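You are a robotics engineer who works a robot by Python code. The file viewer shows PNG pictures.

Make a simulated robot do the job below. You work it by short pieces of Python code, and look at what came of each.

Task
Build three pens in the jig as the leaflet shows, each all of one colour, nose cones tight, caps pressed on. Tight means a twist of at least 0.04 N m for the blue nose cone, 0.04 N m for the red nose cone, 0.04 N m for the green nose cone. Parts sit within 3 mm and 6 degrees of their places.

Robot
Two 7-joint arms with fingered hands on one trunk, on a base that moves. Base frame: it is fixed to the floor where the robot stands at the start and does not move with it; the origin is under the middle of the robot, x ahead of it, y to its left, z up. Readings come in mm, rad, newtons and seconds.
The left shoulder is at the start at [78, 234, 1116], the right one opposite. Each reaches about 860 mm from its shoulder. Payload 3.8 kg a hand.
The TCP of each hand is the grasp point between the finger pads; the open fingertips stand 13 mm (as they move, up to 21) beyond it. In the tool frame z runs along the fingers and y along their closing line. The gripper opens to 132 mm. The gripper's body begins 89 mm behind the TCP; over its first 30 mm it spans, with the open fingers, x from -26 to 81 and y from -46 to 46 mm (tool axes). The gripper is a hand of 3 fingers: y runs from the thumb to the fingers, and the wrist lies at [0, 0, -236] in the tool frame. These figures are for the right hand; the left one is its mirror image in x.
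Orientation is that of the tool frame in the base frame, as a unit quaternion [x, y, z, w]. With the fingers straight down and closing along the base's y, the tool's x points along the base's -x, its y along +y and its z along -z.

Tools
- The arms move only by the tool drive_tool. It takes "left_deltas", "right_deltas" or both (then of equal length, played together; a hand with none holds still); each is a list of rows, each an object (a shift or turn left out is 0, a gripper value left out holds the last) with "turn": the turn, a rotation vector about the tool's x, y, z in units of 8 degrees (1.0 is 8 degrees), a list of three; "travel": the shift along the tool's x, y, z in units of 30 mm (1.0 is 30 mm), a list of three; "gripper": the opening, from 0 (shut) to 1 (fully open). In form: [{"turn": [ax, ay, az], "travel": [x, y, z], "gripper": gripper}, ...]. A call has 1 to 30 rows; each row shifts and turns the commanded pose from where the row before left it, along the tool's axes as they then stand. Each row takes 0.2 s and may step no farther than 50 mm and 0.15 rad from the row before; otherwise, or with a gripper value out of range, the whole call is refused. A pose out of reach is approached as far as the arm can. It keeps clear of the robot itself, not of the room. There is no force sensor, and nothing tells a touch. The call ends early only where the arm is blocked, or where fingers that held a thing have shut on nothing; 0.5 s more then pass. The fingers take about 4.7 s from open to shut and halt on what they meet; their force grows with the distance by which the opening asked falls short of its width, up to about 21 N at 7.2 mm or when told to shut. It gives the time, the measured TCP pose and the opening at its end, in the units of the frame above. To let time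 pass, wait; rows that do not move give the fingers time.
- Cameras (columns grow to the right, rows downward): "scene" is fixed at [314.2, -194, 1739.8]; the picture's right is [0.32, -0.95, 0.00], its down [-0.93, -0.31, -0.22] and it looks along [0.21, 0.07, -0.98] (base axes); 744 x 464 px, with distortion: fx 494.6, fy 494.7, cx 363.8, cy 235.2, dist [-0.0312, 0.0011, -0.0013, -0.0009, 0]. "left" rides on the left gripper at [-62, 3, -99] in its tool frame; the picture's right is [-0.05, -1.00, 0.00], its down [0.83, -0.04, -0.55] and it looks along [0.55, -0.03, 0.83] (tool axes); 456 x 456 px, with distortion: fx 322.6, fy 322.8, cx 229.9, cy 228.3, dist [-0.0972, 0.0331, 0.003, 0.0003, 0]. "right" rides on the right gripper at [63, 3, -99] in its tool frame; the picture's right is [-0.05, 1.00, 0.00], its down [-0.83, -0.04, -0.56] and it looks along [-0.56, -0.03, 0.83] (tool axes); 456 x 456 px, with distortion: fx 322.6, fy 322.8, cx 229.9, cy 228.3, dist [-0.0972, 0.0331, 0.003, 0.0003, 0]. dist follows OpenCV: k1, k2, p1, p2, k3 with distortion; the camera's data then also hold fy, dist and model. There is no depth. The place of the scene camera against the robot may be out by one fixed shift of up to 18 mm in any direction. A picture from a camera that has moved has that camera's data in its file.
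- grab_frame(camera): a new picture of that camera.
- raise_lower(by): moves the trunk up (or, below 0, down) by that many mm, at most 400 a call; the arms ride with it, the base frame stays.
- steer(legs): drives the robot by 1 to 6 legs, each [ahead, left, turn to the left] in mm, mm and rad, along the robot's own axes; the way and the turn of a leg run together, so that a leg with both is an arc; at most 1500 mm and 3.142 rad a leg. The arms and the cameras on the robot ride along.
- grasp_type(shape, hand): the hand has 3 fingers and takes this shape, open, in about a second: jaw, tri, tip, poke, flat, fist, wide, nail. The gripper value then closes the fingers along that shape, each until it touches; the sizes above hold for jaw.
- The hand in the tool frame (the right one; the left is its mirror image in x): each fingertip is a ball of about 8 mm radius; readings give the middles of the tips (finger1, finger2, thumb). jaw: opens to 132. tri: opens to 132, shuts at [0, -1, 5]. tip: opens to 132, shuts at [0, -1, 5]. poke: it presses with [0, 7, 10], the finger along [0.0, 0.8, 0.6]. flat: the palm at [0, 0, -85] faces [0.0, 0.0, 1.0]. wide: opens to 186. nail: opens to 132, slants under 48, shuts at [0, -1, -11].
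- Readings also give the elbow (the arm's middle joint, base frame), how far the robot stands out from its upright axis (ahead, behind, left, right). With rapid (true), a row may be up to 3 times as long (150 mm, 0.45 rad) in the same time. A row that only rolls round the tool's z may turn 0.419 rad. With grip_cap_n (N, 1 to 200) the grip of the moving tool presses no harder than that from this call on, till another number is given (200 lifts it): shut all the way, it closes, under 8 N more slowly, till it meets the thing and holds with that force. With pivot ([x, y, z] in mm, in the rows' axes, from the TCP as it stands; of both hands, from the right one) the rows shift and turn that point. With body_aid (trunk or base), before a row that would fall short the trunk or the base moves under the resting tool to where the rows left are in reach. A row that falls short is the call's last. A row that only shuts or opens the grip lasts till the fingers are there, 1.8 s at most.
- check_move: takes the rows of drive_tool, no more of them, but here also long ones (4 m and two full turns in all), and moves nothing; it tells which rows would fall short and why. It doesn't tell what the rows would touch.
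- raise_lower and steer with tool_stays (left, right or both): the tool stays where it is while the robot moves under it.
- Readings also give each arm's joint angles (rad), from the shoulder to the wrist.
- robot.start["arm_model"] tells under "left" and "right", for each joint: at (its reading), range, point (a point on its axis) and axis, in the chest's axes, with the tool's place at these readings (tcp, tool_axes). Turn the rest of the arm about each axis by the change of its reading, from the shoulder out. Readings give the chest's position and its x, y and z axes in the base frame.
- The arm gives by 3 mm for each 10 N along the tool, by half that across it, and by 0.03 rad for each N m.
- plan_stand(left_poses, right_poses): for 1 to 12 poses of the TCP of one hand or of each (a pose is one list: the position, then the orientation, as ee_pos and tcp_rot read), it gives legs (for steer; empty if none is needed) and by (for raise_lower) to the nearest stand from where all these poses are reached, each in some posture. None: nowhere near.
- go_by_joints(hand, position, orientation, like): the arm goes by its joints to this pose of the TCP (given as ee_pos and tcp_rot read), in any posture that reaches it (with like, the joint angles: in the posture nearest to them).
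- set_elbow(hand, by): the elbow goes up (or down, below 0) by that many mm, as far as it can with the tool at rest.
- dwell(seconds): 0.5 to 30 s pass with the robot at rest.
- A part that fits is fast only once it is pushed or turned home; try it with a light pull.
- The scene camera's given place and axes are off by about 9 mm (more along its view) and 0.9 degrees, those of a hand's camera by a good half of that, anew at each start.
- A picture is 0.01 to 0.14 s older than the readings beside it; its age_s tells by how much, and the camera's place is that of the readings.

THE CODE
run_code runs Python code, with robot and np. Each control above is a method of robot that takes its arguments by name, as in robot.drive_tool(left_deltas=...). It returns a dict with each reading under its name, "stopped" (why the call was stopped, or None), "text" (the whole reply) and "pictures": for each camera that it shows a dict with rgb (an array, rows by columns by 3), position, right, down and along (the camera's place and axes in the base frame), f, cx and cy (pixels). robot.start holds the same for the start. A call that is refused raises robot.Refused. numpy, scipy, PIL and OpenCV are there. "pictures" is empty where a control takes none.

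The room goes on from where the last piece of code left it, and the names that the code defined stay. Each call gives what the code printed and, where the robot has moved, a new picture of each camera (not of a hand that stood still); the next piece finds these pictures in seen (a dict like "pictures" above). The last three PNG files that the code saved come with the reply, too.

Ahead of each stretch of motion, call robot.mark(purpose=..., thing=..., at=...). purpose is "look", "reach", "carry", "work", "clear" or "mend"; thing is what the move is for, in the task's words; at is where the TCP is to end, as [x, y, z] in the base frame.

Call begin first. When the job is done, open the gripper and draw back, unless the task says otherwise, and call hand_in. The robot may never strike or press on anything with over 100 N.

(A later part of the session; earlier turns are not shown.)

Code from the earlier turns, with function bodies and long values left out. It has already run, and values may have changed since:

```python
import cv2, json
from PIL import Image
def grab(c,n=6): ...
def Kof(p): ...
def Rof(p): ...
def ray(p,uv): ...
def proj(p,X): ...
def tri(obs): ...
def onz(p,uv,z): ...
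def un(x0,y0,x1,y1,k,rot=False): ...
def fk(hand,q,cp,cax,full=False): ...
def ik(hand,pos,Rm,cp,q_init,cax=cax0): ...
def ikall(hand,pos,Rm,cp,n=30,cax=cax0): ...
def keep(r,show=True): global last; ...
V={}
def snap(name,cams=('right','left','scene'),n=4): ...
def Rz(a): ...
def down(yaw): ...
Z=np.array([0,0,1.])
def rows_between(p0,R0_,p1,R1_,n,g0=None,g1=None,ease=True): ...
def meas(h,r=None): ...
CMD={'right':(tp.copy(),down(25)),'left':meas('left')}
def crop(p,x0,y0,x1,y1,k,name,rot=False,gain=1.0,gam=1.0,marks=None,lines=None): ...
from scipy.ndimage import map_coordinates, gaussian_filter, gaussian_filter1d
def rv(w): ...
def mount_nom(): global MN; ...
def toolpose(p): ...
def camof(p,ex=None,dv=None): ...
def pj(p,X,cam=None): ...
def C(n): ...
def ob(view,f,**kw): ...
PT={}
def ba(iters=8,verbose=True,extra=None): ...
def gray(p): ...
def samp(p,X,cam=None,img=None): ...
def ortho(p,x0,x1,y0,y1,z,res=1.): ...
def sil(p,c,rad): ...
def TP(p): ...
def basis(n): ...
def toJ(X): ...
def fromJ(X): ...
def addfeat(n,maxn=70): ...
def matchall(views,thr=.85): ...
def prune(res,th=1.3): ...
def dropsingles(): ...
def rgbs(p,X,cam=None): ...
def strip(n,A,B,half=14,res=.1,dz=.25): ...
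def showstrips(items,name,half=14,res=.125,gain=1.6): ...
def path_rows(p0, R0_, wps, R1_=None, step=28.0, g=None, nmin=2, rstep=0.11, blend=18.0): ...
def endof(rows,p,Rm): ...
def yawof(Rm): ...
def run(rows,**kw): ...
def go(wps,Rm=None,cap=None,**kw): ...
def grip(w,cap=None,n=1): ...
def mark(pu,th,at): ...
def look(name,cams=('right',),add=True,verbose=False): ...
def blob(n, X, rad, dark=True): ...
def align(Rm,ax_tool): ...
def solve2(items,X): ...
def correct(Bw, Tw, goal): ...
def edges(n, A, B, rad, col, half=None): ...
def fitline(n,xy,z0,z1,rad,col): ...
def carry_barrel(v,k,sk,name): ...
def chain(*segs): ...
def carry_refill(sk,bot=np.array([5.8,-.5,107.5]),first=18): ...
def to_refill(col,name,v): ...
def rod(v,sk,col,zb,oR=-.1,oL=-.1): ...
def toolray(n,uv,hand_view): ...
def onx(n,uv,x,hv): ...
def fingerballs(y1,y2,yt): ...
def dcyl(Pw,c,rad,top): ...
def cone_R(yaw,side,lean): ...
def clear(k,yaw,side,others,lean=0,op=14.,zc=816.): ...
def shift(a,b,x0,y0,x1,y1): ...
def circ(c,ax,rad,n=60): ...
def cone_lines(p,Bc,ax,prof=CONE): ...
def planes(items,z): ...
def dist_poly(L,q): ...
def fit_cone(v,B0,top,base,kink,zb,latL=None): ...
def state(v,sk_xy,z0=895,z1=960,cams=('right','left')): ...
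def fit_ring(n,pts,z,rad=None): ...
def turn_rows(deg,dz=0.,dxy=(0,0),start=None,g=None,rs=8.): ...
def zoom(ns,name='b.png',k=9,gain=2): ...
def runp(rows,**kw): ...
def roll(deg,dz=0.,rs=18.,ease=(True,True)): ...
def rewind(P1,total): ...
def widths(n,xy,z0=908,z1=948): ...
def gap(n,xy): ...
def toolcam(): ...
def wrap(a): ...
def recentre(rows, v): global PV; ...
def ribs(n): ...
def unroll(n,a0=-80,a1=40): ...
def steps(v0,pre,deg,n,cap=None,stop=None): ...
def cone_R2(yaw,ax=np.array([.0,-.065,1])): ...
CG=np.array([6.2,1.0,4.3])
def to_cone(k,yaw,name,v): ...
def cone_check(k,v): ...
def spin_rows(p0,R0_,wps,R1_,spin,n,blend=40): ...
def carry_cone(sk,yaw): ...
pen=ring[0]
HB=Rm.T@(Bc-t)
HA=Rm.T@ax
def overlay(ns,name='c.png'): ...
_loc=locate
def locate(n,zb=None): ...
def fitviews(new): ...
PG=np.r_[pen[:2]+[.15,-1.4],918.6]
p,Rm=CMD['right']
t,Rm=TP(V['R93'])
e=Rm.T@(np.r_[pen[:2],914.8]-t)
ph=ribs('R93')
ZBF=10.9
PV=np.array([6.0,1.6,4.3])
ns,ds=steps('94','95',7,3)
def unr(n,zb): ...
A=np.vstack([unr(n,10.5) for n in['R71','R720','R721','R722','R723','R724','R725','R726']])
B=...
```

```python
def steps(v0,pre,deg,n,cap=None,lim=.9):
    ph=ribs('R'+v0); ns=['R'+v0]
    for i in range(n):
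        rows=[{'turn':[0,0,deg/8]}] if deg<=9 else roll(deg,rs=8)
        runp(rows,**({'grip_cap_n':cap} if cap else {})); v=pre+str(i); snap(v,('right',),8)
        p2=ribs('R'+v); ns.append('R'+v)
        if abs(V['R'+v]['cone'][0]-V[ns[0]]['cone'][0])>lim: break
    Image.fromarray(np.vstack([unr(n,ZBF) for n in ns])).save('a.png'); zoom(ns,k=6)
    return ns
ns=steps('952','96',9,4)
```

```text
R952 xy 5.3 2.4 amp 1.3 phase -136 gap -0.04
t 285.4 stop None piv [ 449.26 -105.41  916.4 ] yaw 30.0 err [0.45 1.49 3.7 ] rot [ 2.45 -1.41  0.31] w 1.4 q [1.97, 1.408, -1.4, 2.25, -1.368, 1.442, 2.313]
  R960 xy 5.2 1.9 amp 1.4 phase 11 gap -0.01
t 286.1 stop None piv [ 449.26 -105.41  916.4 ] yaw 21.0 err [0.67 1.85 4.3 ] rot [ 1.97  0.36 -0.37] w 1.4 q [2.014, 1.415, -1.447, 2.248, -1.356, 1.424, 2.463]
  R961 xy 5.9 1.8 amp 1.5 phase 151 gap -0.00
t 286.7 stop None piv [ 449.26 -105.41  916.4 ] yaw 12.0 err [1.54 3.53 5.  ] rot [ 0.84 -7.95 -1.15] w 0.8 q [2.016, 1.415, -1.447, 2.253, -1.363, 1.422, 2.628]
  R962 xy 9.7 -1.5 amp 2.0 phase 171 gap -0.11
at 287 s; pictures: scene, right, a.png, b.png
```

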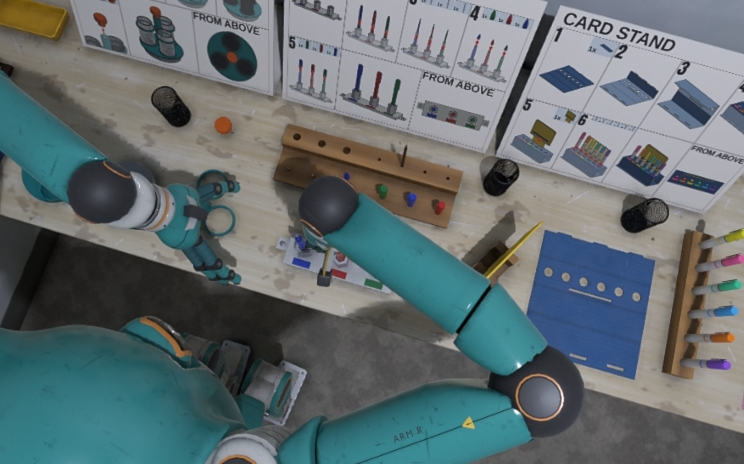

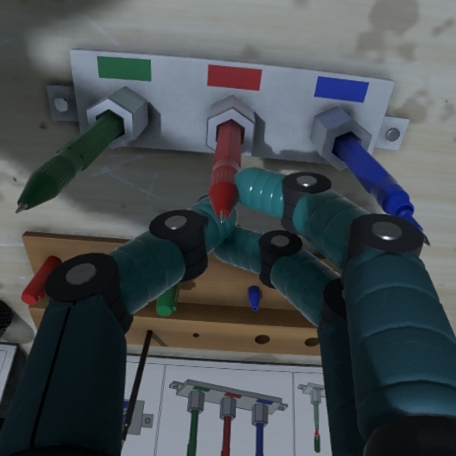

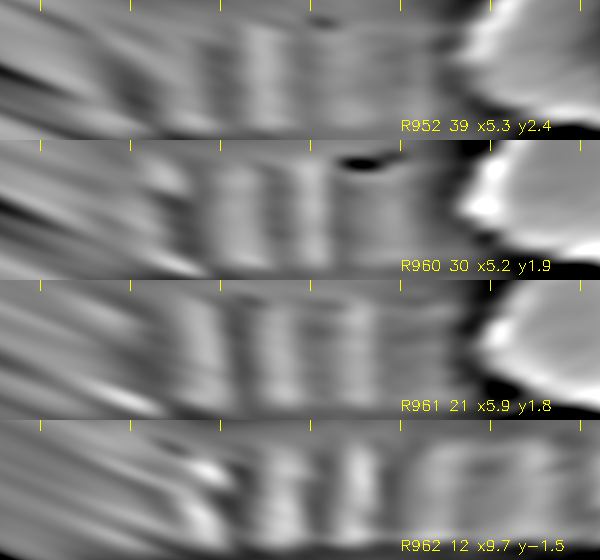

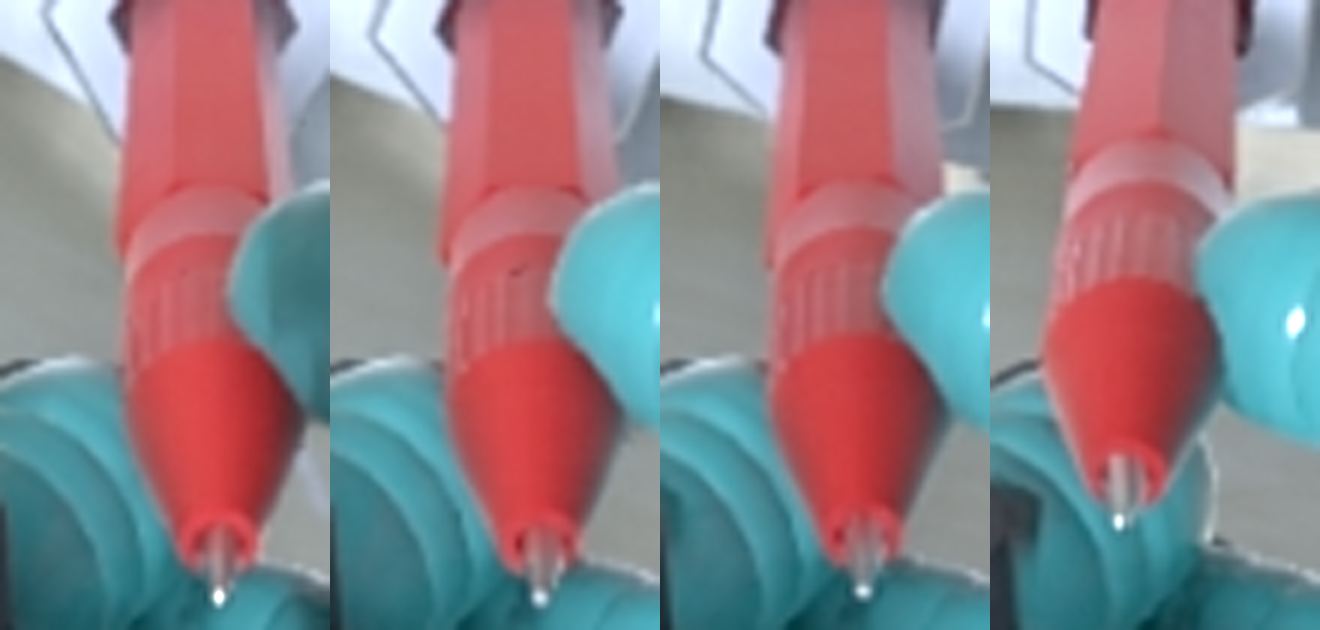

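```python
grip(17,n=2); snap('97',('right',),8); ribs('R97')
def hexprof(n,zb):
    x,y,S=_loc(n,zb); p=V[n]; cam=toolcam(); o=cam[0]; d=np.array([o[0]-x,o[1]-y]); az=np.degrees(np.arctan2(d[1],d[0])); d/=np.linalg.norm(d); u=np.array([-d[1],d[0]])
    ss=np.arange(-10,10,.04); hs=np.arange(17,24,.1)[::-1]
    X=np.stack(np.broadcast_arrays(x+4*d[0]+ss[None]*u[0],y+4*d[1]+ss[None]*u[1],zb+hs[:,None]),-1); uv=pj(p,X,cam)
    im=np.stack([map_coordinates(p['avg'][...,k],[uv[...,1],uv[...,0]],order=3) for k in range(3)],-1)
    g=np.linalg.norm(np.gradient(gaussian_filter1d(np.log(im.mean(0)+8),4,axis=0),axis=0),axis=1)
    pk=[i for i in range(5,len(ss)-5) if g[i]==g[max(0,i-14):i+15].max() and g[i]>.0035]
    im=np.clip(255*(np.clip(im*2,0,255)/255)**.8,0,255).astype(np.uint8).copy()
    for i in pk: im[:10,i]=(255,255,0)
    cv2.putText(im,n,(0,60),0,.5,(0,0,0),1)
    print(n,'yaw %.0f az %.1f'%(yawof(p['r']['cmd'][1])%360,az),[(round(float(ss[i]),2),int(g[i]*1e3)) for i in pk]); return im
L_=[('R87',12),('R880',11.3),('R881',12),('R890',12),('R891',12),('R892',12),('R893',12),('R93',13),('R94',10.9),('R950',10.9),('R951',10.9),('R952',10.9),('R960',10.9),('R961',10.9),('R962',10.9),('R97',10.9)]
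Image.fromarray(np.vstack([np.hstack([hexprof(n,z),unr(n,z)[::2]]) for n,z in L_])).save('a.png'); zoom(['R961','R97'])
```

```text
t 288.0 stop None cmd [ 455.46 -105.73  920.7 ] err [-0.76  1.23  4.4 ] rot [-5.55 -4.6  -3.14] w 16.9 q [2.014, 1.415, -1.449, 2.257, -1.365, 1.426, 2.628]
  tips [[12.4, 17.1, 4.9], [-11.8, 14.7, 4.4], [0.8, -17.7, 4.6]]
  R97 xy 4.6 1.2 amp 2.0 phase -170 gap -0.04
R87 yaw 107 az 2.8 [(-6.76, 37), (-2.96, 7), (-1.64, 9), (-0.0, 4), (1.08, 3), (3.12, 6), (4.68, 55), (5.72, 20), (6.8, 6)]
R880 yaw 80 az 2.2 [(-6.68, 17), (-5.28, 14), (0.48, 11), (2.16, 14), (3.92, 7), (5.88, 26)]
R881 yaw 53 az 2.3 [(-6.8, 59), (-2.08, 8), (-1.08, 8), (0.04, 5), (1.56, 3), (3.64, 9), (4.92, 53), (7.48, 7)]
R890 yaw 46 az 2.2 [(-7.0, 45), (-2.76, 20), (-1.64, 9), (4.4, 59), (5.44, 23), (6.64, 7), (8.52, 3)]
R891 yaw 39 az 2.7 [(-9.04, 4), (-6.84, 35), (-3.16, 12), (-2.12, 5), (2.0, 3), (4.04, 38), (6.0, 8), (6.92, 8), (8.56, 3)]
R892 yaw 32 az 2.7 [(-9.68, 4), (-6.88, 26), (-3.8, 13), (1.48, 4), (3.32, 26), (6.08, 10), (8.44, 3)]
R893 yaw 25 az 1.8 [(-7.08, 15), (-4.6, 12), (1.84, 23), (5.12, 4), (6.0, 3), (6.92, 4), (8.12, 4)]
R93 yaw 60 az 3.2 [(-7.48, 9), (-6.12, 29), (-1.56, 7), (-0.4, 8), (2.28, 6), (5.44, 78)]
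R94 yaw 60 az 2.1 [(-6.84, 20), (-2.52, 9), (-1.56, 11), (1.0, 6), (4.76, 55)]
R950 yaw 53 az 2.3 [(-6.96, 55), (-3.24, 11), (-2.0, 9), (-0.6, 4), (2.56, 4), (4.28, 61), (5.64, 14), (7.76, 9)]
R951 yaw 46 az 1.8 [(-7.24, 40), (-3.2, 22), (2.24, 4), (3.96, 63), (5.48, 27), (7.16, 6)]
R952 yaw 39 az 2.3 [(-9.48, 5), (-6.64, 33), (-2.88, 9), (2.84, 3), (4.48, 41), (6.24, 14), (7.68, 7)]
R960 yaw 30 az 2.8 [(-8.44, 5), (-6.48, 23), (-3.64, 13), (3.76, 25), (6.6, 8), (8.2, 5)]
R961 yaw 21 az 3.0 [(-6.64, 13), (-4.68, 24), (-3.0, 5), (1.12, 3), (2.6, 16), (6.24, 36), (7.44, 8), (8.96, 15)]
R962 yaw 12 az 6.5 [(-9.4, 5), (-8.2, 6), (-5.48, 14), (0.76, 7), (1.8, 6), (6.6, 49)]
R97 yaw 12 az 3.5 [(-5.76, 15), (-0.52, 5), (1.52, 6), (6.24, 25)]
at 288 s; pictures: scene, right, a.png, b.png
```

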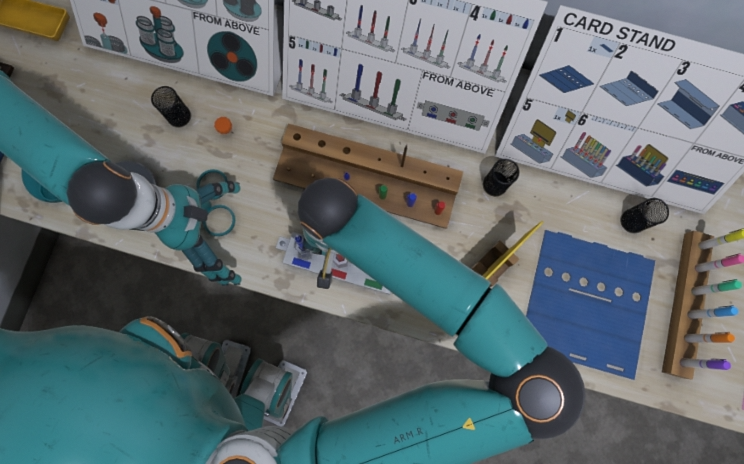

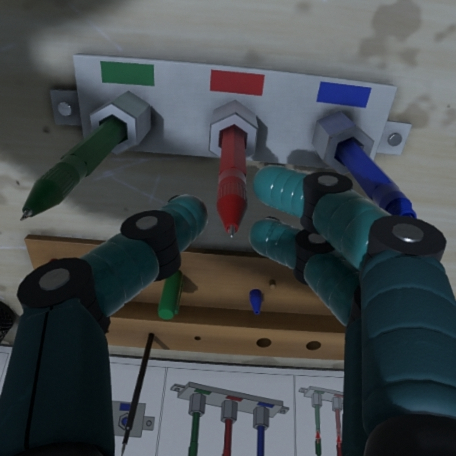

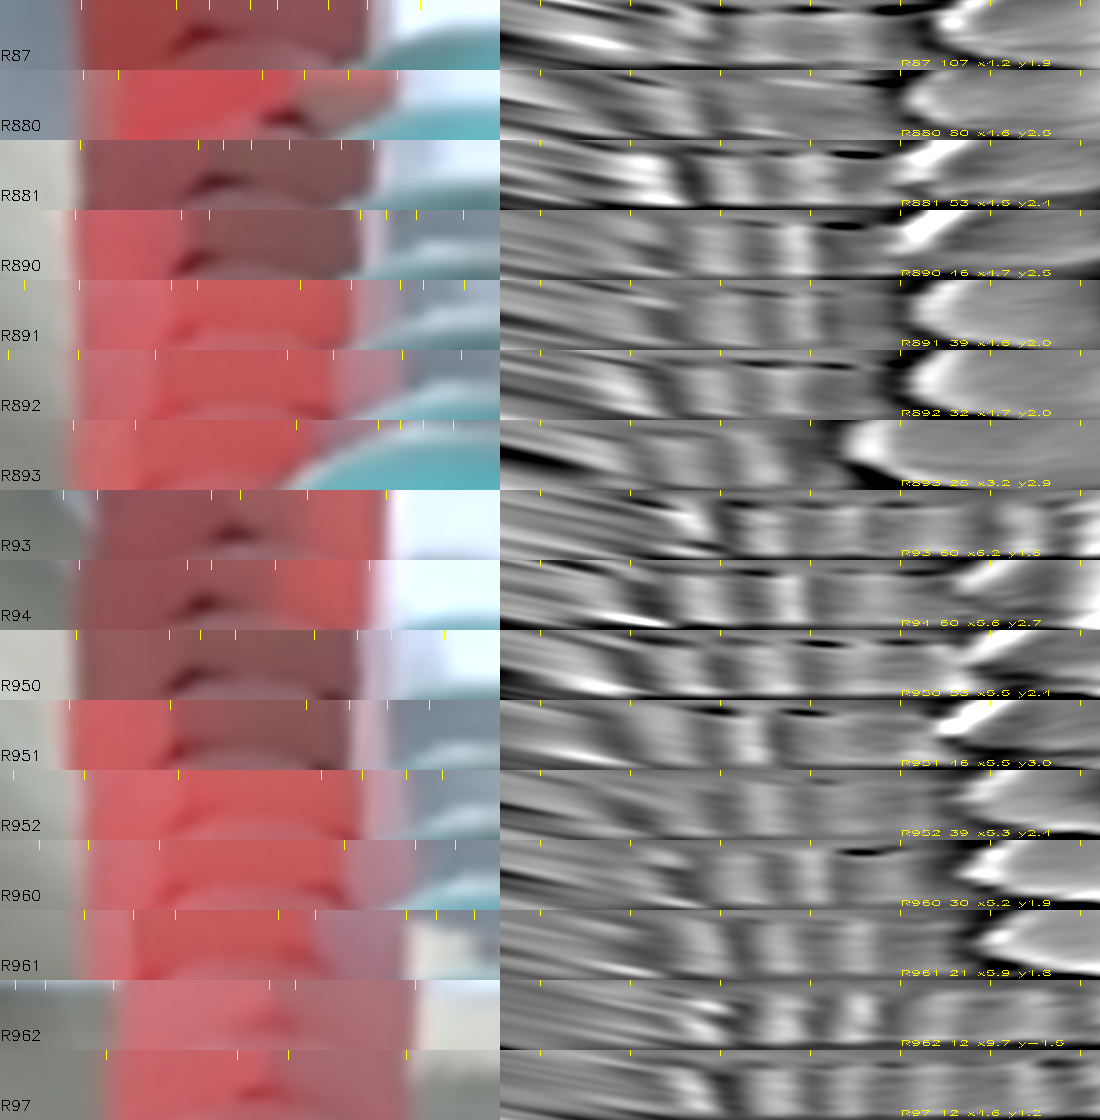

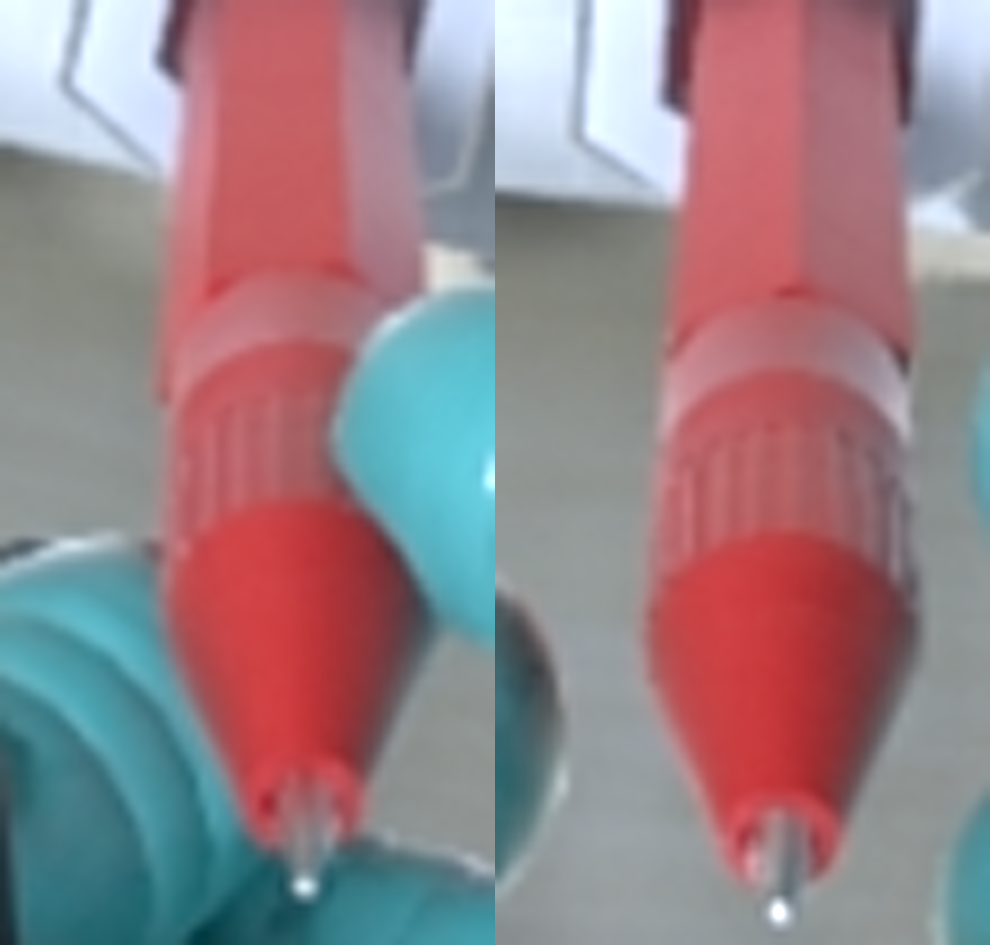

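```python
print(CG,{k:PT[k] for k in['nb','p1','p2','p3']})
def clr(yaw,x=5.8,y=1.0,tips=(17.1,15,17.7),zoff=14.2):
    Rn,_=cone_R2(yaw); t=np.r_[PT['nb'][:2],PT['nb'][2]-zoff]-Rn@np.r_[x,y,CG[2]]; out={}
    B=np.vstack([fingerballs(*tips),fingerballs(11,3,9),fingerballs(14,9,13)]); Pw=B[:,:3]@Rn.T+t; r_=B[:,3]
    for p in('p1','p2','p3'): out[p]=(dcyl(Pw,PT[p],3.2,815)-r_).min()
    dx=182.3-toJ(Pw)[:,0]; dz=Pw[:,2]-830; out['step']=(np.where((dx>0)&(dz>0),np.hypot(dx,dz),np.maximum(dx,dz))-r_).min()
    return {k:round(float(v),1) for k,v in out.items()}
for yw in list(range(-5,50,10))+list(range(125,215,7)): print(yw,clr(yw))
```

```text
[6.2 1.  4.3] {'nb': array([604.57, -57.76, 833.13]), 'p1': array([581.64,  53.82, 815.83]), 'p2': array([584.59,   4.07, 815.82]), 'p3': array([587.56, -45.55, 815.82])}
-5 {'p1': 73.0, 'p2': 29.2, 'p3': 1.5, 'step': -5.4}
5 {'p1': 73.0, 'p2': 28.2, 'p3': -0.2, 'step': -2.1}
15 {'p1': 74.2, 'p2': 28.8, 'p3': -2.1, 'step': -0.7}
25 {'p1': 72.8, 'p2': 30.7, 'p3': -3.3, 'step': -0.5}
35 {'p1': 71.0, 'p2': 28.0, 'p3': -3.5, 'step': -4.0}
45 {'p1': 70.5, 'p2': 26.4, 'p3': -3.0, 'step': -6.9}
125 {'p1': 87.7, 'p2': 38.0, 'p3': -4.1, 'step': -4.5}
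132 {'p1': 85.1, 'p2': 39.3, 'p3': -4.4, 'step': -2.5}
139 {'p1': 81.5, 'p2': 39.4, 'p3': -4.4, 'step': -0.1}
146 {'p1': 77.8, 'p2': 37.0, 'p3': -4.3, 'step': 2.5}
153 {'p1': 74.2, 'p2': 34.7, 'p3': -3.5, 'step': 5.4}
160 {'p1': 70.9, 'p2': 32.6, 'p3': -2.0, 'step': 8.5}
167 {'p1': 68.2, 'p2': 30.7, 'p3': -0.1, 'step': 11.9}
174 {'p1': 66.1, 'p2': 29.2, 'p3': 0.9, 'step': 11.9}
181 {'p1': 65.0, 'p2': 28.3, 'p3': -0.4, 'step': 10.0}
188 {'p1': 64.9, 'p2': 28.0, 'p3': -1.9, 'step': 7.2}
195 {'p1': 65.8, 'p2': 28.4, 'p3': -3.3, 'step': 4.2}
202 {'p1': 67.8, 'p2': 29.5, 'p3': -5.1, 'step': 1.4}
209 {'p1': 70.6, 'p2': 31.2, 'p3': -5.8, 'step': -1.1}
at 288 s; pictures: none, as the robot has not moved
```

```python
CG=np.array([5.7,1.0,4.3])
tgt,axn=to_cone('nb',172,'blue nose cone','98')
```

```text
t 293.8 stop None cmd [598.31 -56.21 845.15] err [-0.21  1.21  4.95] rot [-1.72 -6.5  -2.34] w 16.4 q [1.831, 0.969, -1.384, 1.623, -1.562, 1.499, -0.372]
R98 n 11 tcp [597.96 -55.03 849.98] z [ -2.36 -65.89] yaw 171.9 dv [-0.21  0.1  -0.09 -0.4  -0.21 -0.03]
L98 n 34 tcp [411.08  61.58 958.11] z [ 134.44 -369.29] yaw 109.96 dv [ 0.1  -0.13  0.31 -1.41  0.07  1.52]
EXr [ 2.72  0.85 -7.38  3.49 -8.32 -1.33] tz 800.73
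[ 0.41 -0.21  0.  ] 1.307714166396517 cmd err [-0.34  1.18  4.83] to go [  1.14  -0.68 -26.83]
at 294 s; pictures: scene, right, a.png
```

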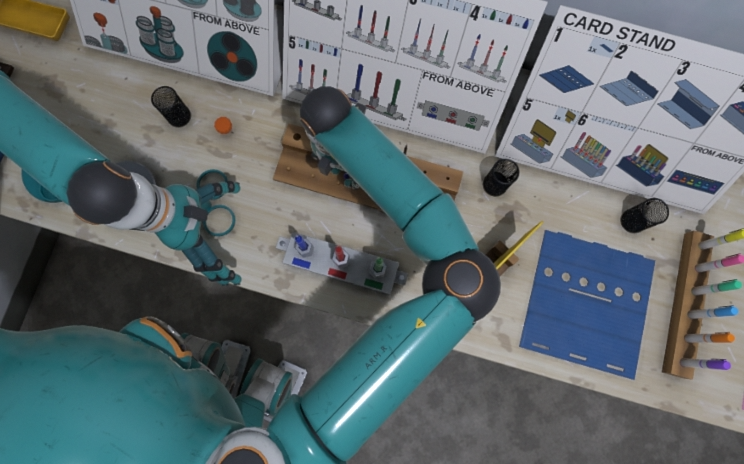

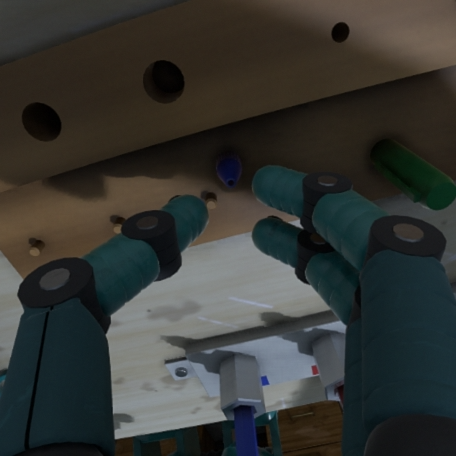

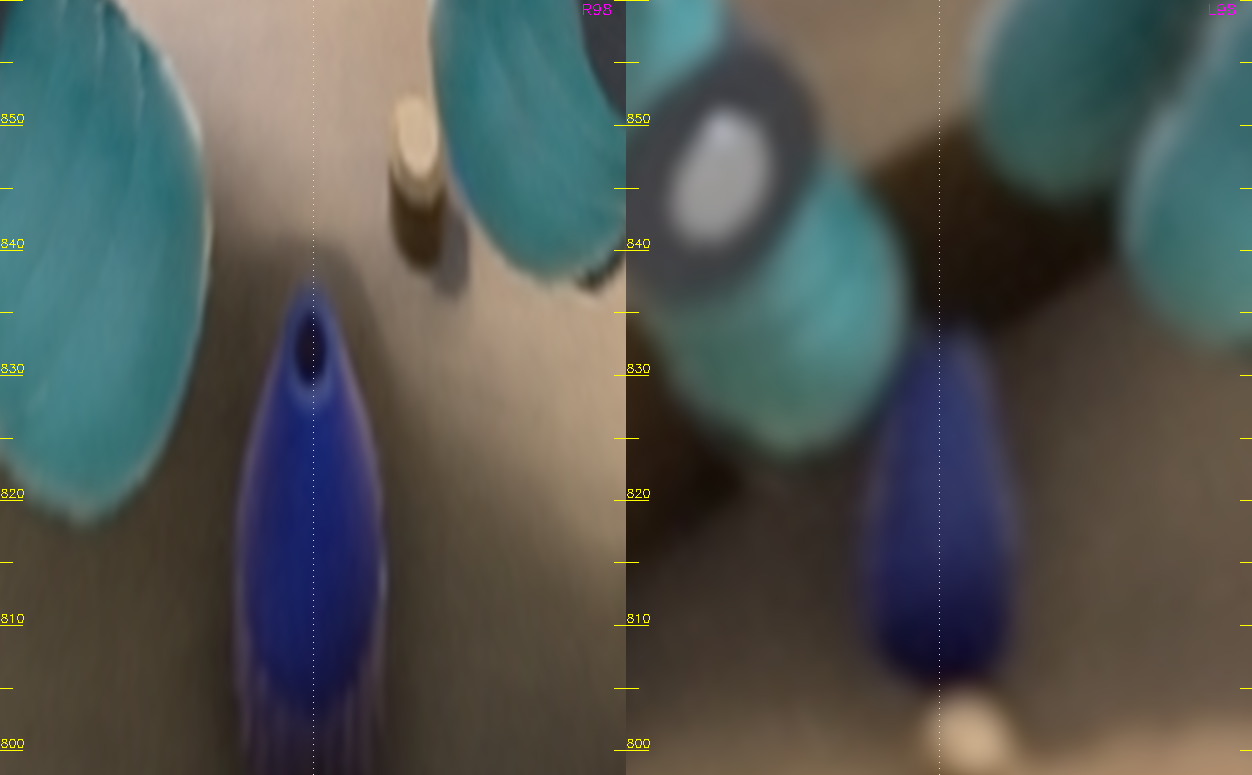

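```python
go(CMD['right'][0]+[1.14+.3,-.68-.2,-26.8],None,step=8)
e=cone_check('nb','99'); zoom(['R99'],gain=3)
```

```text
t 294.9 stop None cmd [599.75 -57.09 818.35] err [-1.25  0.69  4.75] rot [-1.72 -6.57 -4.34] w 16.5 q [1.791, 0.951, -1.4, 1.604, -1.597, 1.459, -0.377]
R99 n 6 tcp [599.08 -56.89 823.83] z [ -2.15 -65.66] yaw 171.83 dv [ 0.09 -0.02 -0.12 -0.33 -0.06  0.18]
EXr [ 2.72  0.84 -7.38  3.49 -8.29 -1.32] tz 800.74
[ 0.03 -0.31  0.  ] 1.33 cmd err [-0.67  0.19  5.48] in tool [5.61 0.07 5.04] [230.64 218.54]
at 295 s; pictures: scene, right, b.png
```

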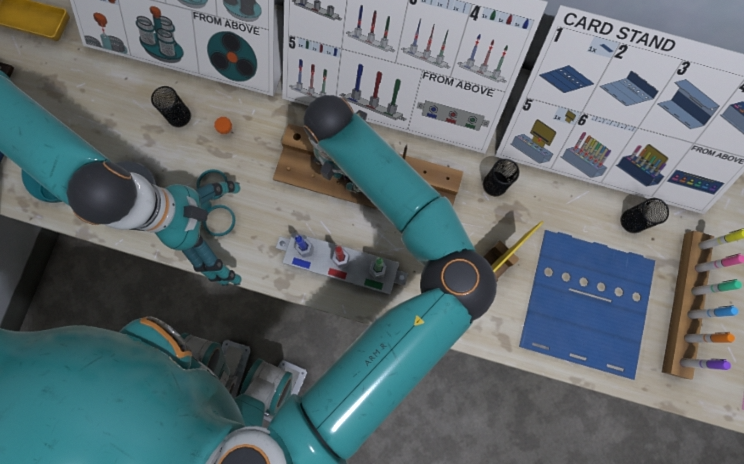

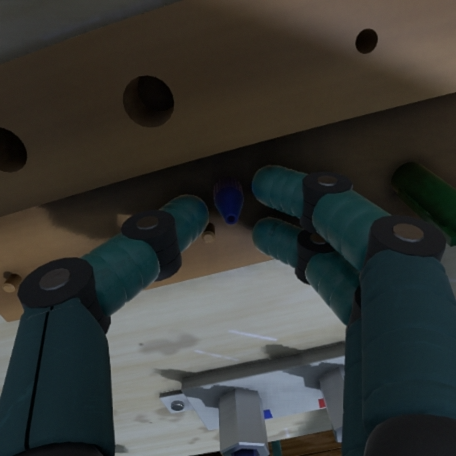

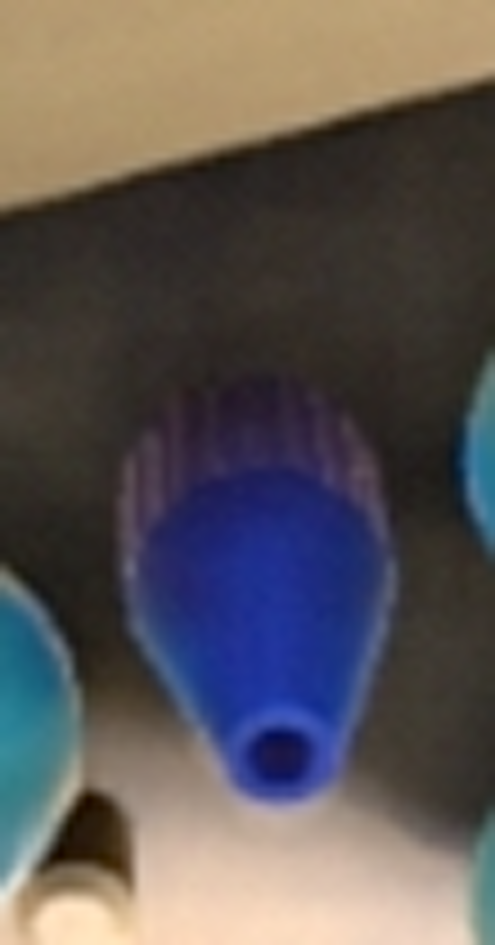

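```python
run([{'travel':[-.3/30,-.9/30,.9/30]}]); grip(0,cap=6,n=3); snap('100',('right',),8)
mark('carry','blue nose cone',np.r_[PT['sb'][:2],933])
go(CMD['right'][0]+[0,0,10],None,nmin=2); look('101',('right','left'),add=False); zoom(['R100','R101'],gain=3)
t,Rm=TP(V['R101']); B0=t+Rm@HB
showstrips([(n+'101',np.r_[B0[:2],803],np.r_[B0[:2],855]) for n in'RL'],'a.png',half=20,res=.08,gain=2.5)
```

```text
t 295.6 stop None cmd [599.57 -56.21 817.39] err [-0.17  0.71  5.71] rot [ 0.27 -6.64 -2.35] w 16.5 q [1.789, 0.948, -1.4, 1.602, -1.597, 1.459, -0.375]
t 297.1 stop None cmd [599.57 -56.21 817.39] err [0.63 0.21 5.31] rot [-1.72 -6.57 -4.34] w 3.3 q [1.789, 0.948, -1.401, 1.602, -1.599, 1.459, -0.374]
  tips [[12.4, 10.4, 6.1], [-11.4, 5.8, 4.6], [0.2, -8.6, 2.8]]
t 298.0 stop None cmd [599.57 -56.21 827.39] err [0.33 1.01 5.31] rot [-1.72 -6.5  -2.34] w 3.1 q [1.82, 0.955, -1.417, 1.607, -1.574, 1.459, -0.375]
R101 n 7 tcp [599.78 -54.83 832.51] z [ -1.98 -65.57] yaw 171.94 dv [-0.03 -0.29 -0.37 -0.52 -0.68 -0.18]
L101 n 34 tcp [411.07  61.49 958.11] z [ 134.48 -369.24] yaw 109.96 dv [ 0.1  -0.16  0.3  -1.38  0.02  1.45]
EXr [ 2.71  0.85 -7.37  3.52 -8.25 -1.34] tz 800.75
at 298 s; pictures: scene, right, b.png, a.png
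```

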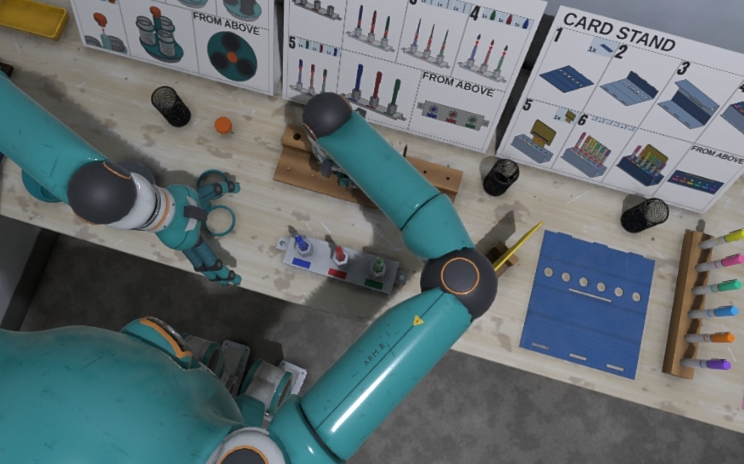

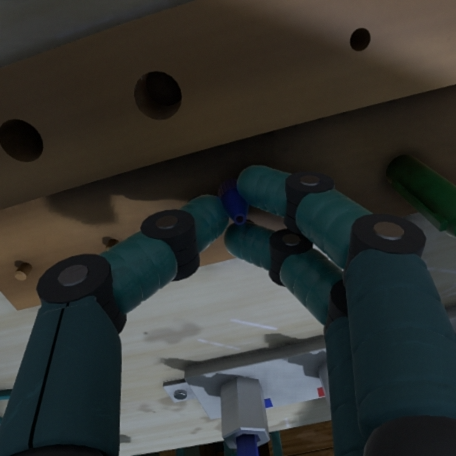

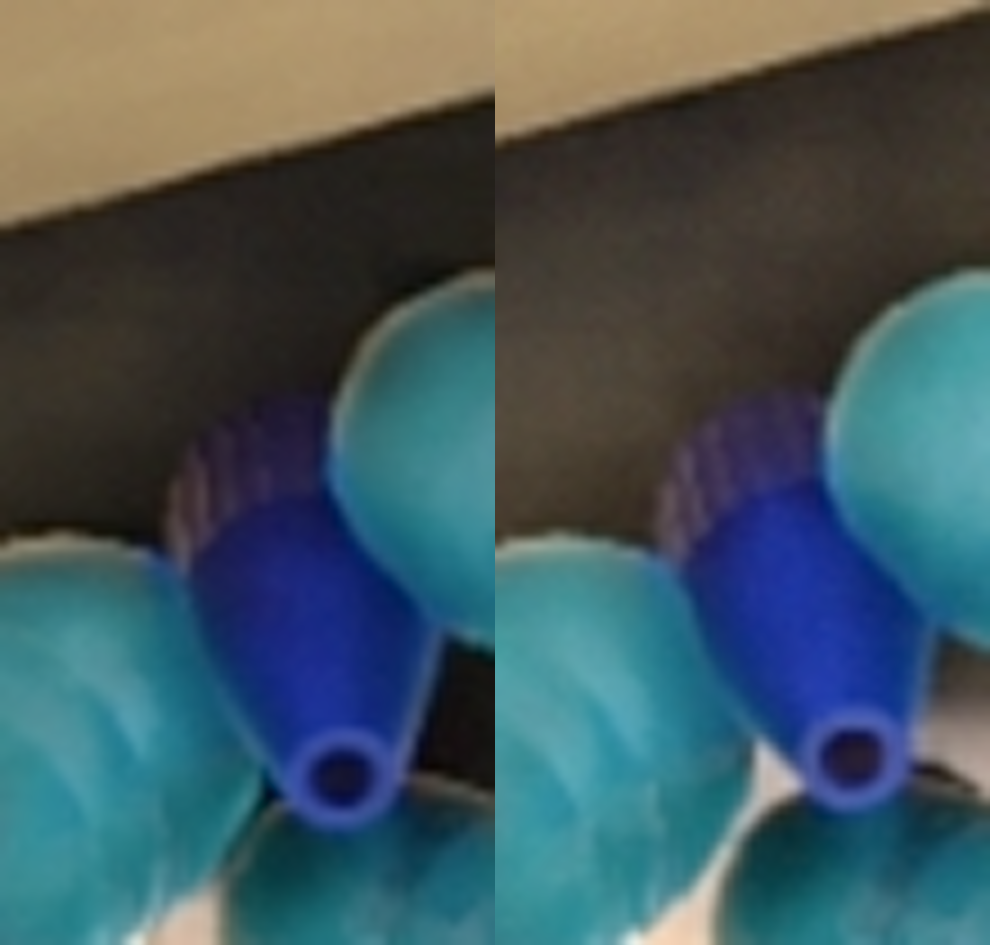

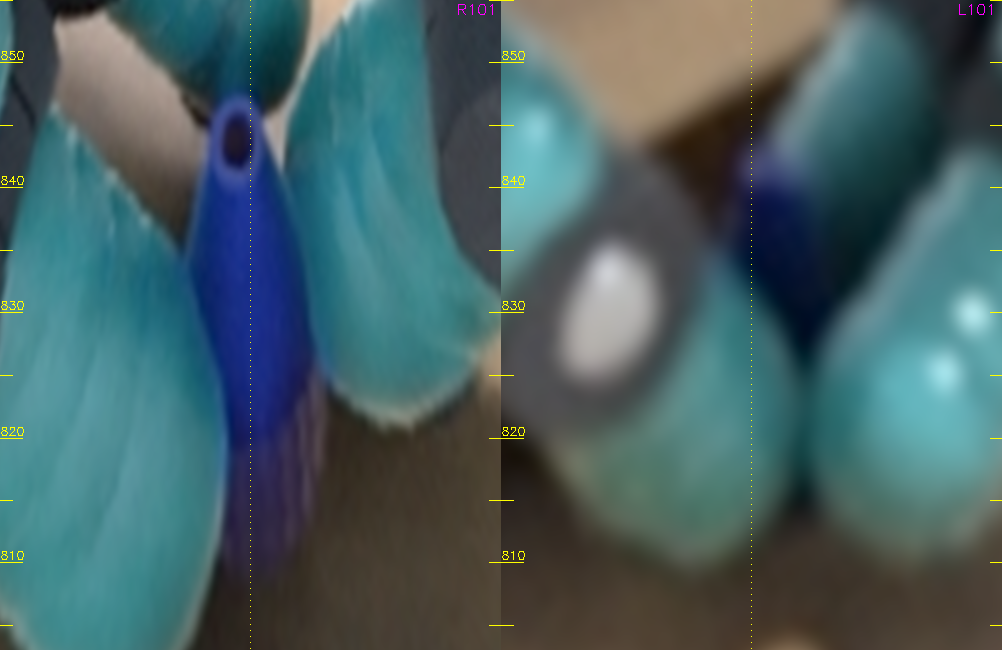

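```python
U9=un(200,135,255,240,9)
f9=lambda x,y: np.array([200+(x+.5)/9-.5,135+(y+.5)/9-.5])
t,Rm=TP(V['R101'])
Bc,ax=fit_cone('101',B0,f9(358,757),[f9(*q) for q in[(162,500),(185,445),(225,410),(275,390),(315,389)]],[f9(*q) for q in[(195,556),(225,515),(265,491),(305,479)]],818.7)
print(Rm.T@(Bc-t),Rm.T@ax,'old',HB,HA)
print('top lateral in L',(Bc+24*ax-B0)@(lambda u:u/np.linalg.norm(u))(np.cross(B0-camof(V['L101'])[0],Z)))
tl,Rl=TP(V['L101']); print(tl,Rl,last['left_fingertips'],[tl+Rl@np.array(q) for q in last['left_fingertips']], tl+Rl@[0,0,-89],tl+Rl@[0,0,-236])
```

```text
  res [ 0.07  0.05  0.38 -0.02 -0.32  0.11  0.31 -0.34 -0.03 -0.21  0.05 -0.01]
[ 4.85  1.26 13.95] [ 0.05  0.12 -0.99] old [ 6.33  1.32 14.86] [ 0.04  0.09 -1.  ]
top lateral in L 1.2553005255233616
[411.07  61.49 958.11] [[ 0.31 -0.94  0.13]
 [-0.86 -0.34 -0.37]
 [ 0.39 -0.   -0.92]] [[-12.3, 74.8, 4.9], [12.1, 73.4, 5.0], [0.2, -74.8, 4.0]] [array([337.56,  44.77, 948.75]), array([346.55,  24.12, 958.24]), array([481.98,  85.38, 954.54])] [ 399.1    94.35 1039.95] [ 379.33  148.63 1175.13]
at 298 s; pictures: none, as the robot has not moved
```

```python
HB=Rm.T@(Bc-t); HA=Rm.T@ax
def carry_cone(sk,yaw,dz=-4.5):
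    c,Rc=CMD['right']; Rg=align(down(yaw),-HA); tgt=np.r_[PT[sk][:2]-[.2,1.1],951.5+dz]-Rg@HB; spin=(yaw-yawof(Rc))%360
    d=(c-tgt)*[1,1,0]; d/=np.linalg.norm(d)
    rows=path_rows(c,Rc,[np.r_[c[:2],862+dz]],step=11); p_,R_=endof(rows,c,Rc)
    rows+=spin_rows(p_,R_,[np.r_[c[:2],930+dz],np.r_[(tgt+d*120)[:2],976+dz],np.r_[(tgt+d*12)[:2],976+dz],tgt],Rg,spin,int(max(17,spin/9)))
    tx=robot.check_move(right_deltas=rows)['text']; assert 'every row' in tx,tx
    run(rows,**({'rapid':True} if spin>105 else {}))
carry_cone('sb',266)
pen=np.r_[PT['sb'][:2],914.9]
state('102',pen,895,980); zoom(['R102'],gain=2.2)
```

```text
t 302.4 stop None cmd [441.5  -40.96 960.47] err [1.8  1.26 4.13] rot [-2.34  2.97  1.67] w 3.4 q [1.939, 1.25, -1.143, 2.328, -1.395, 1.559, -1.536]
R102 n 35 tcp [441.99 -39.74 964.76] z [115.88  35.09] yaw -93.83 dv [-1.26 -0.07  0.52 -0.66  1.84 -0.83]
L102 n 54 tcp [411.11  61.54 958.17] z [ 133.89 -369.17] yaw 109.98 dv [ 0.15 -0.14  0.34 -1.31  0.68  1.53]
EXr [ 2.7   0.83 -7.53  3.49 -8.34 -1.31] tz 800.9
base by hand [  0.23   0.09 951.26] cmd base [ -0.2  -1.1 947. ] [[11.6, 9.8, 5.3], [-11.1, 4.0, 2.2], [-0.2, -10.1, 4.2]]
at 302 s; pictures: scene, right, a.png, b.png
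```

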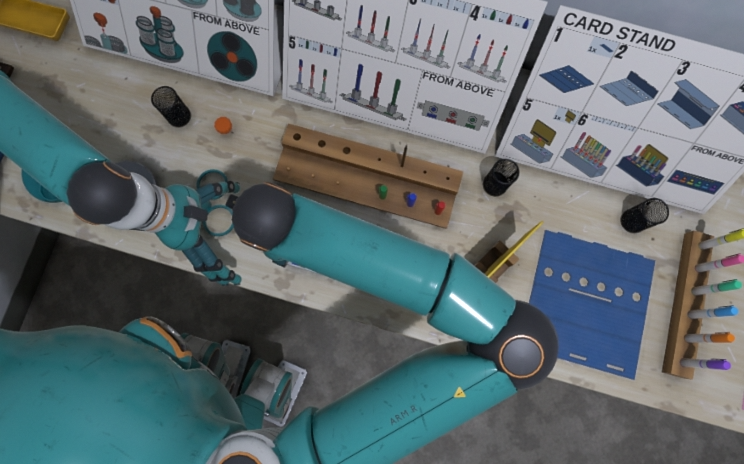

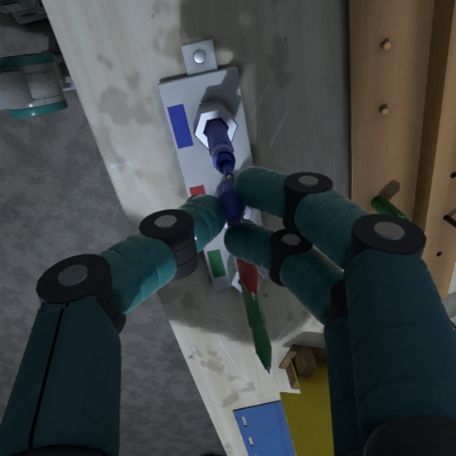

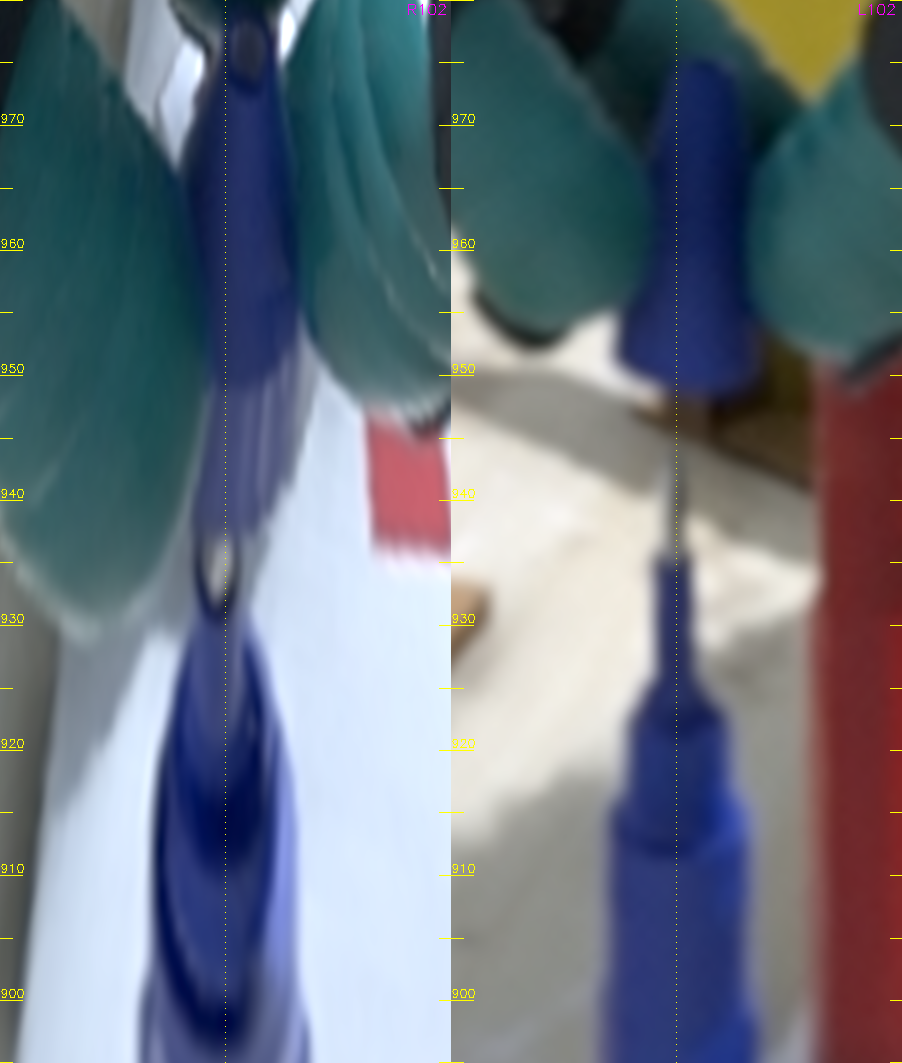

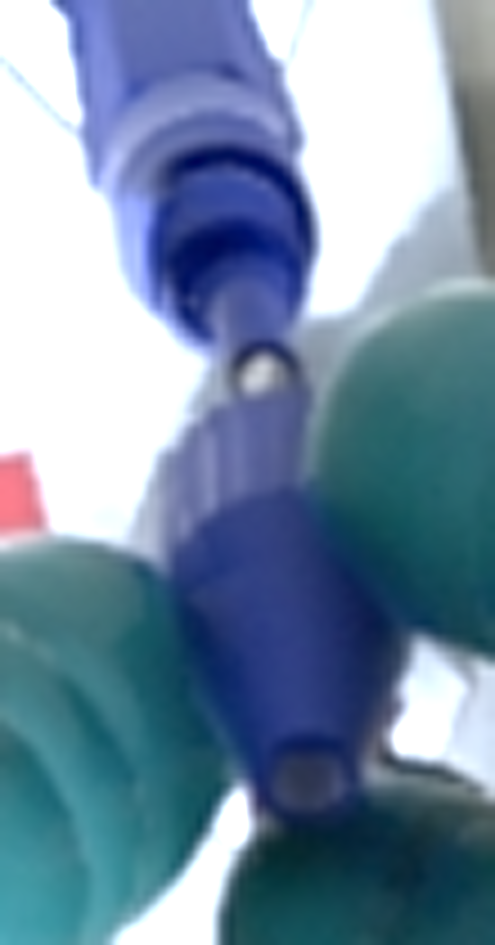

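```python
t,Rm=TP(V['R102']); B0=np.r_[pen[:2],951]
Bc,ax=fit_cone('102',B0,f9(308,778),[f9(*q) for q in[(145,505),(167,455),(205,417),(250,397),(295,394)]],[f9(*q) for q in[(175,550),(205,520),(245,498),(290,487)]],951.0,latL=.9)
print(Bc-B0,ax,Rm.T@(Bc-t),Rm.T@ax)
uL=np.cross(B0-camof(V['L102'])[0],Z); uL/=np.linalg.norm(uL); print('top lat',(Bc+24*ax-B0)@uL,uL)
p=V['R102']; L=[pj(p,circ(Bc+h*ax,ax,r_)) for h,r_ in((0,5.85),(10.2,5.8),(24,2.15))]+[pj(p,circ(np.r_[pen[:2],z],Z,r_)) for z,r_ in((914.9,5.7),(914.9,4.6),(922.6,4.4))]
pl=V['L102']; LL=[pj(pl,circ(Bc+h*ax,ax,r_)) for h,r_ in((0,5.85),(24,2.15))]+[pj(pl,circ(np.r_[pen[:2],z],Z,r_)) for z,r_ in((914.9,5.7),(922.6,4.4))]
u0,v0=pj(pl,np.r_[pen[:2],942]).astype(int)
Image.fromarray(np.hstack([crop(p,200,135,255,240,9,None,gain=2.2,gam=.8,lines=L),crop(pl,u0-25,v0-52,u0+25,v0+53,9,None,gain=2,gam=.8,lines=LL),crop(pl,u0-25,v0-52,u0+25,v0+53,9,None,gain=2,gam=.8)])).save('c.png')
```

```text
res [ 0.08 -0.1   0.4  -0.63 -0.4   0.19  0.59 -0.36 -0.29  0.11  0.86 -0.05 -0.9 ]
[-0.59 -0.21 -0.01] [-0.05 -0.02  1.  ] [ 4.49  0.43 14.12] [ 0.02  0.07 -1.  ]
top lat 1.863912849426142 [-0.93 -0.36  0.  ]
at 302 s; pictures: c.png
```

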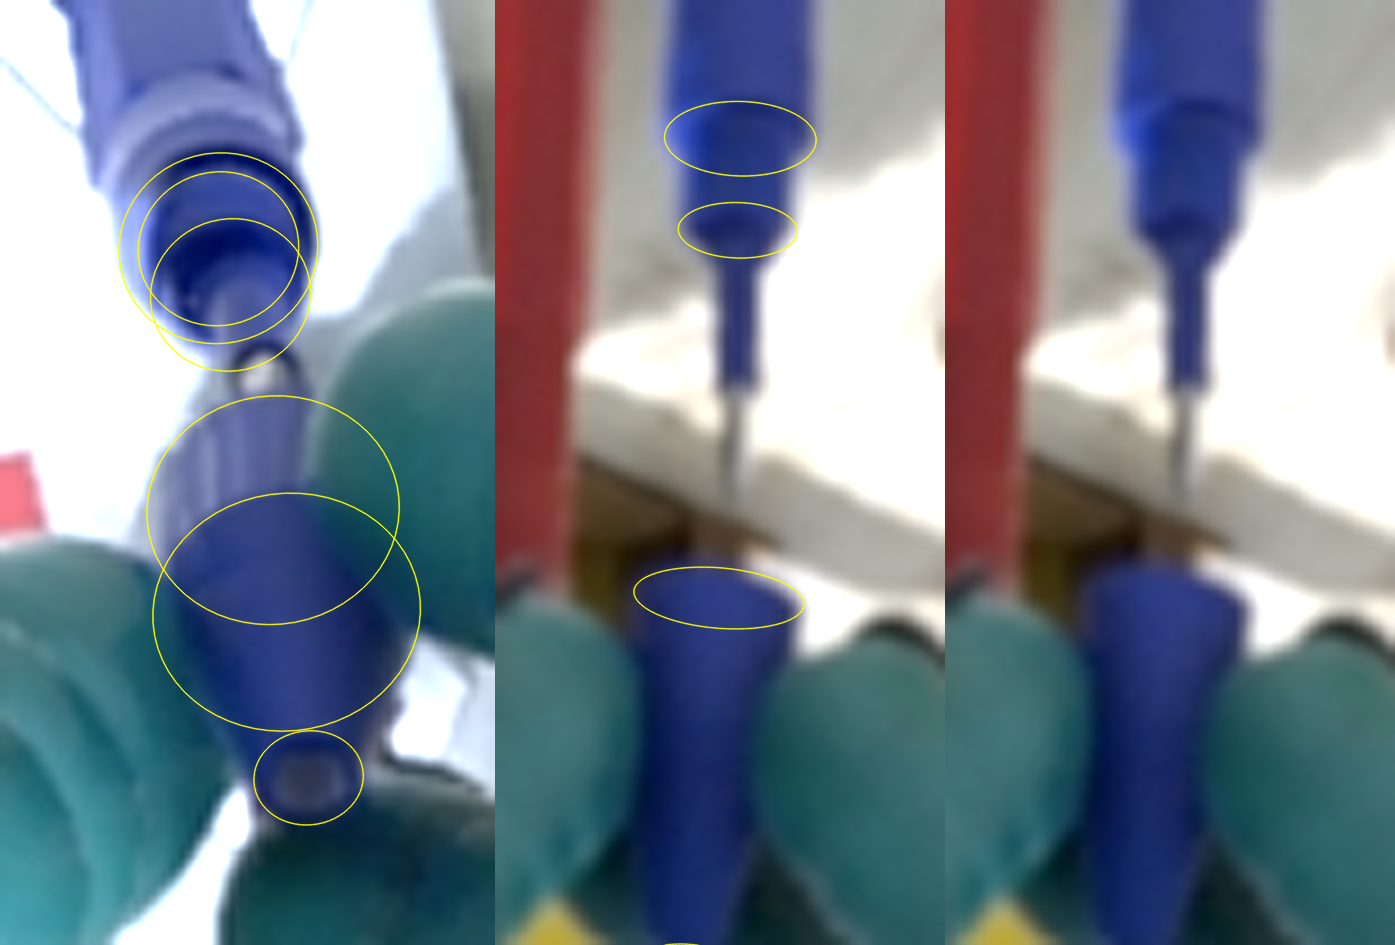

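```python
Bc,ax=fit_cone('102',B0,f9(308,778),[f9(*q) for q in[(145,505),(167,455),(205,417),(250,397),(295,394)]],[f9(*q) for q in[(175,550),(205,520),(245,498),(290,487)]],950.6,latL=.9)
ax=ax+[-.01,0,0]; HB=Rm.T@(Bc-t); HA=Rm.T@ax; pen=pen+[0,.3,0]; print(HB,HA,Bc-pen)
p1,R1_=correct(Bc,Bc+ax,np.r_[pen[:2],946]); 
run(chain(([p1],R1_,dict(nmin=2)),([p1+[0,0,-20]],R1_,dict(step=7))))
state('103',pen); zoom(['R102','R103'],gain=2.2)
```

```text
res [ 0.07 -0.12  0.45 -0.63 -0.44  0.15  0.55 -0.32 -0.25  0.15  0.9  -0.03 -0.78]
[ 4.33  0.42 14.51] [ 0.02  0.06 -1.  ] [-0.57 -0.66 35.69]
t 303.7 stop None cmd [442.65 -40.07 936.17] err [0.45 1.37 4.43] rot [ 4.48 -1.41  3.12] w 3.3 q [1.901, 1.216, -1.196, 2.295, -1.421, 1.541, -1.553]
R103 n 33 tcp [442.72 -39.04 940.43] z [63.95 18.15] yaw -93.88 dv [-0.46 -0.35 -0.42  0.43  0.35 -1.21]
L103 n 54 tcp [411.11  61.47 958.1 ] z [ 133.8  -369.02] yaw 109.97 dv [ 0.17 -0.15  0.32 -1.2   0.71  1.49]
EXr [ 2.68  0.82 -7.52  3.51 -8.37 -1.26] tz 800.9
base by hand [ -0.59  -0.2  926.08] cmd base [ -0.67  -1.28 921.79] [[11.6, 9.8, 5.3], [-11.1, 4.0, 2.2], [-0.2, -10.1, 4.2]]
at 304 s; pictures: scene, right, a.png, b.png
```

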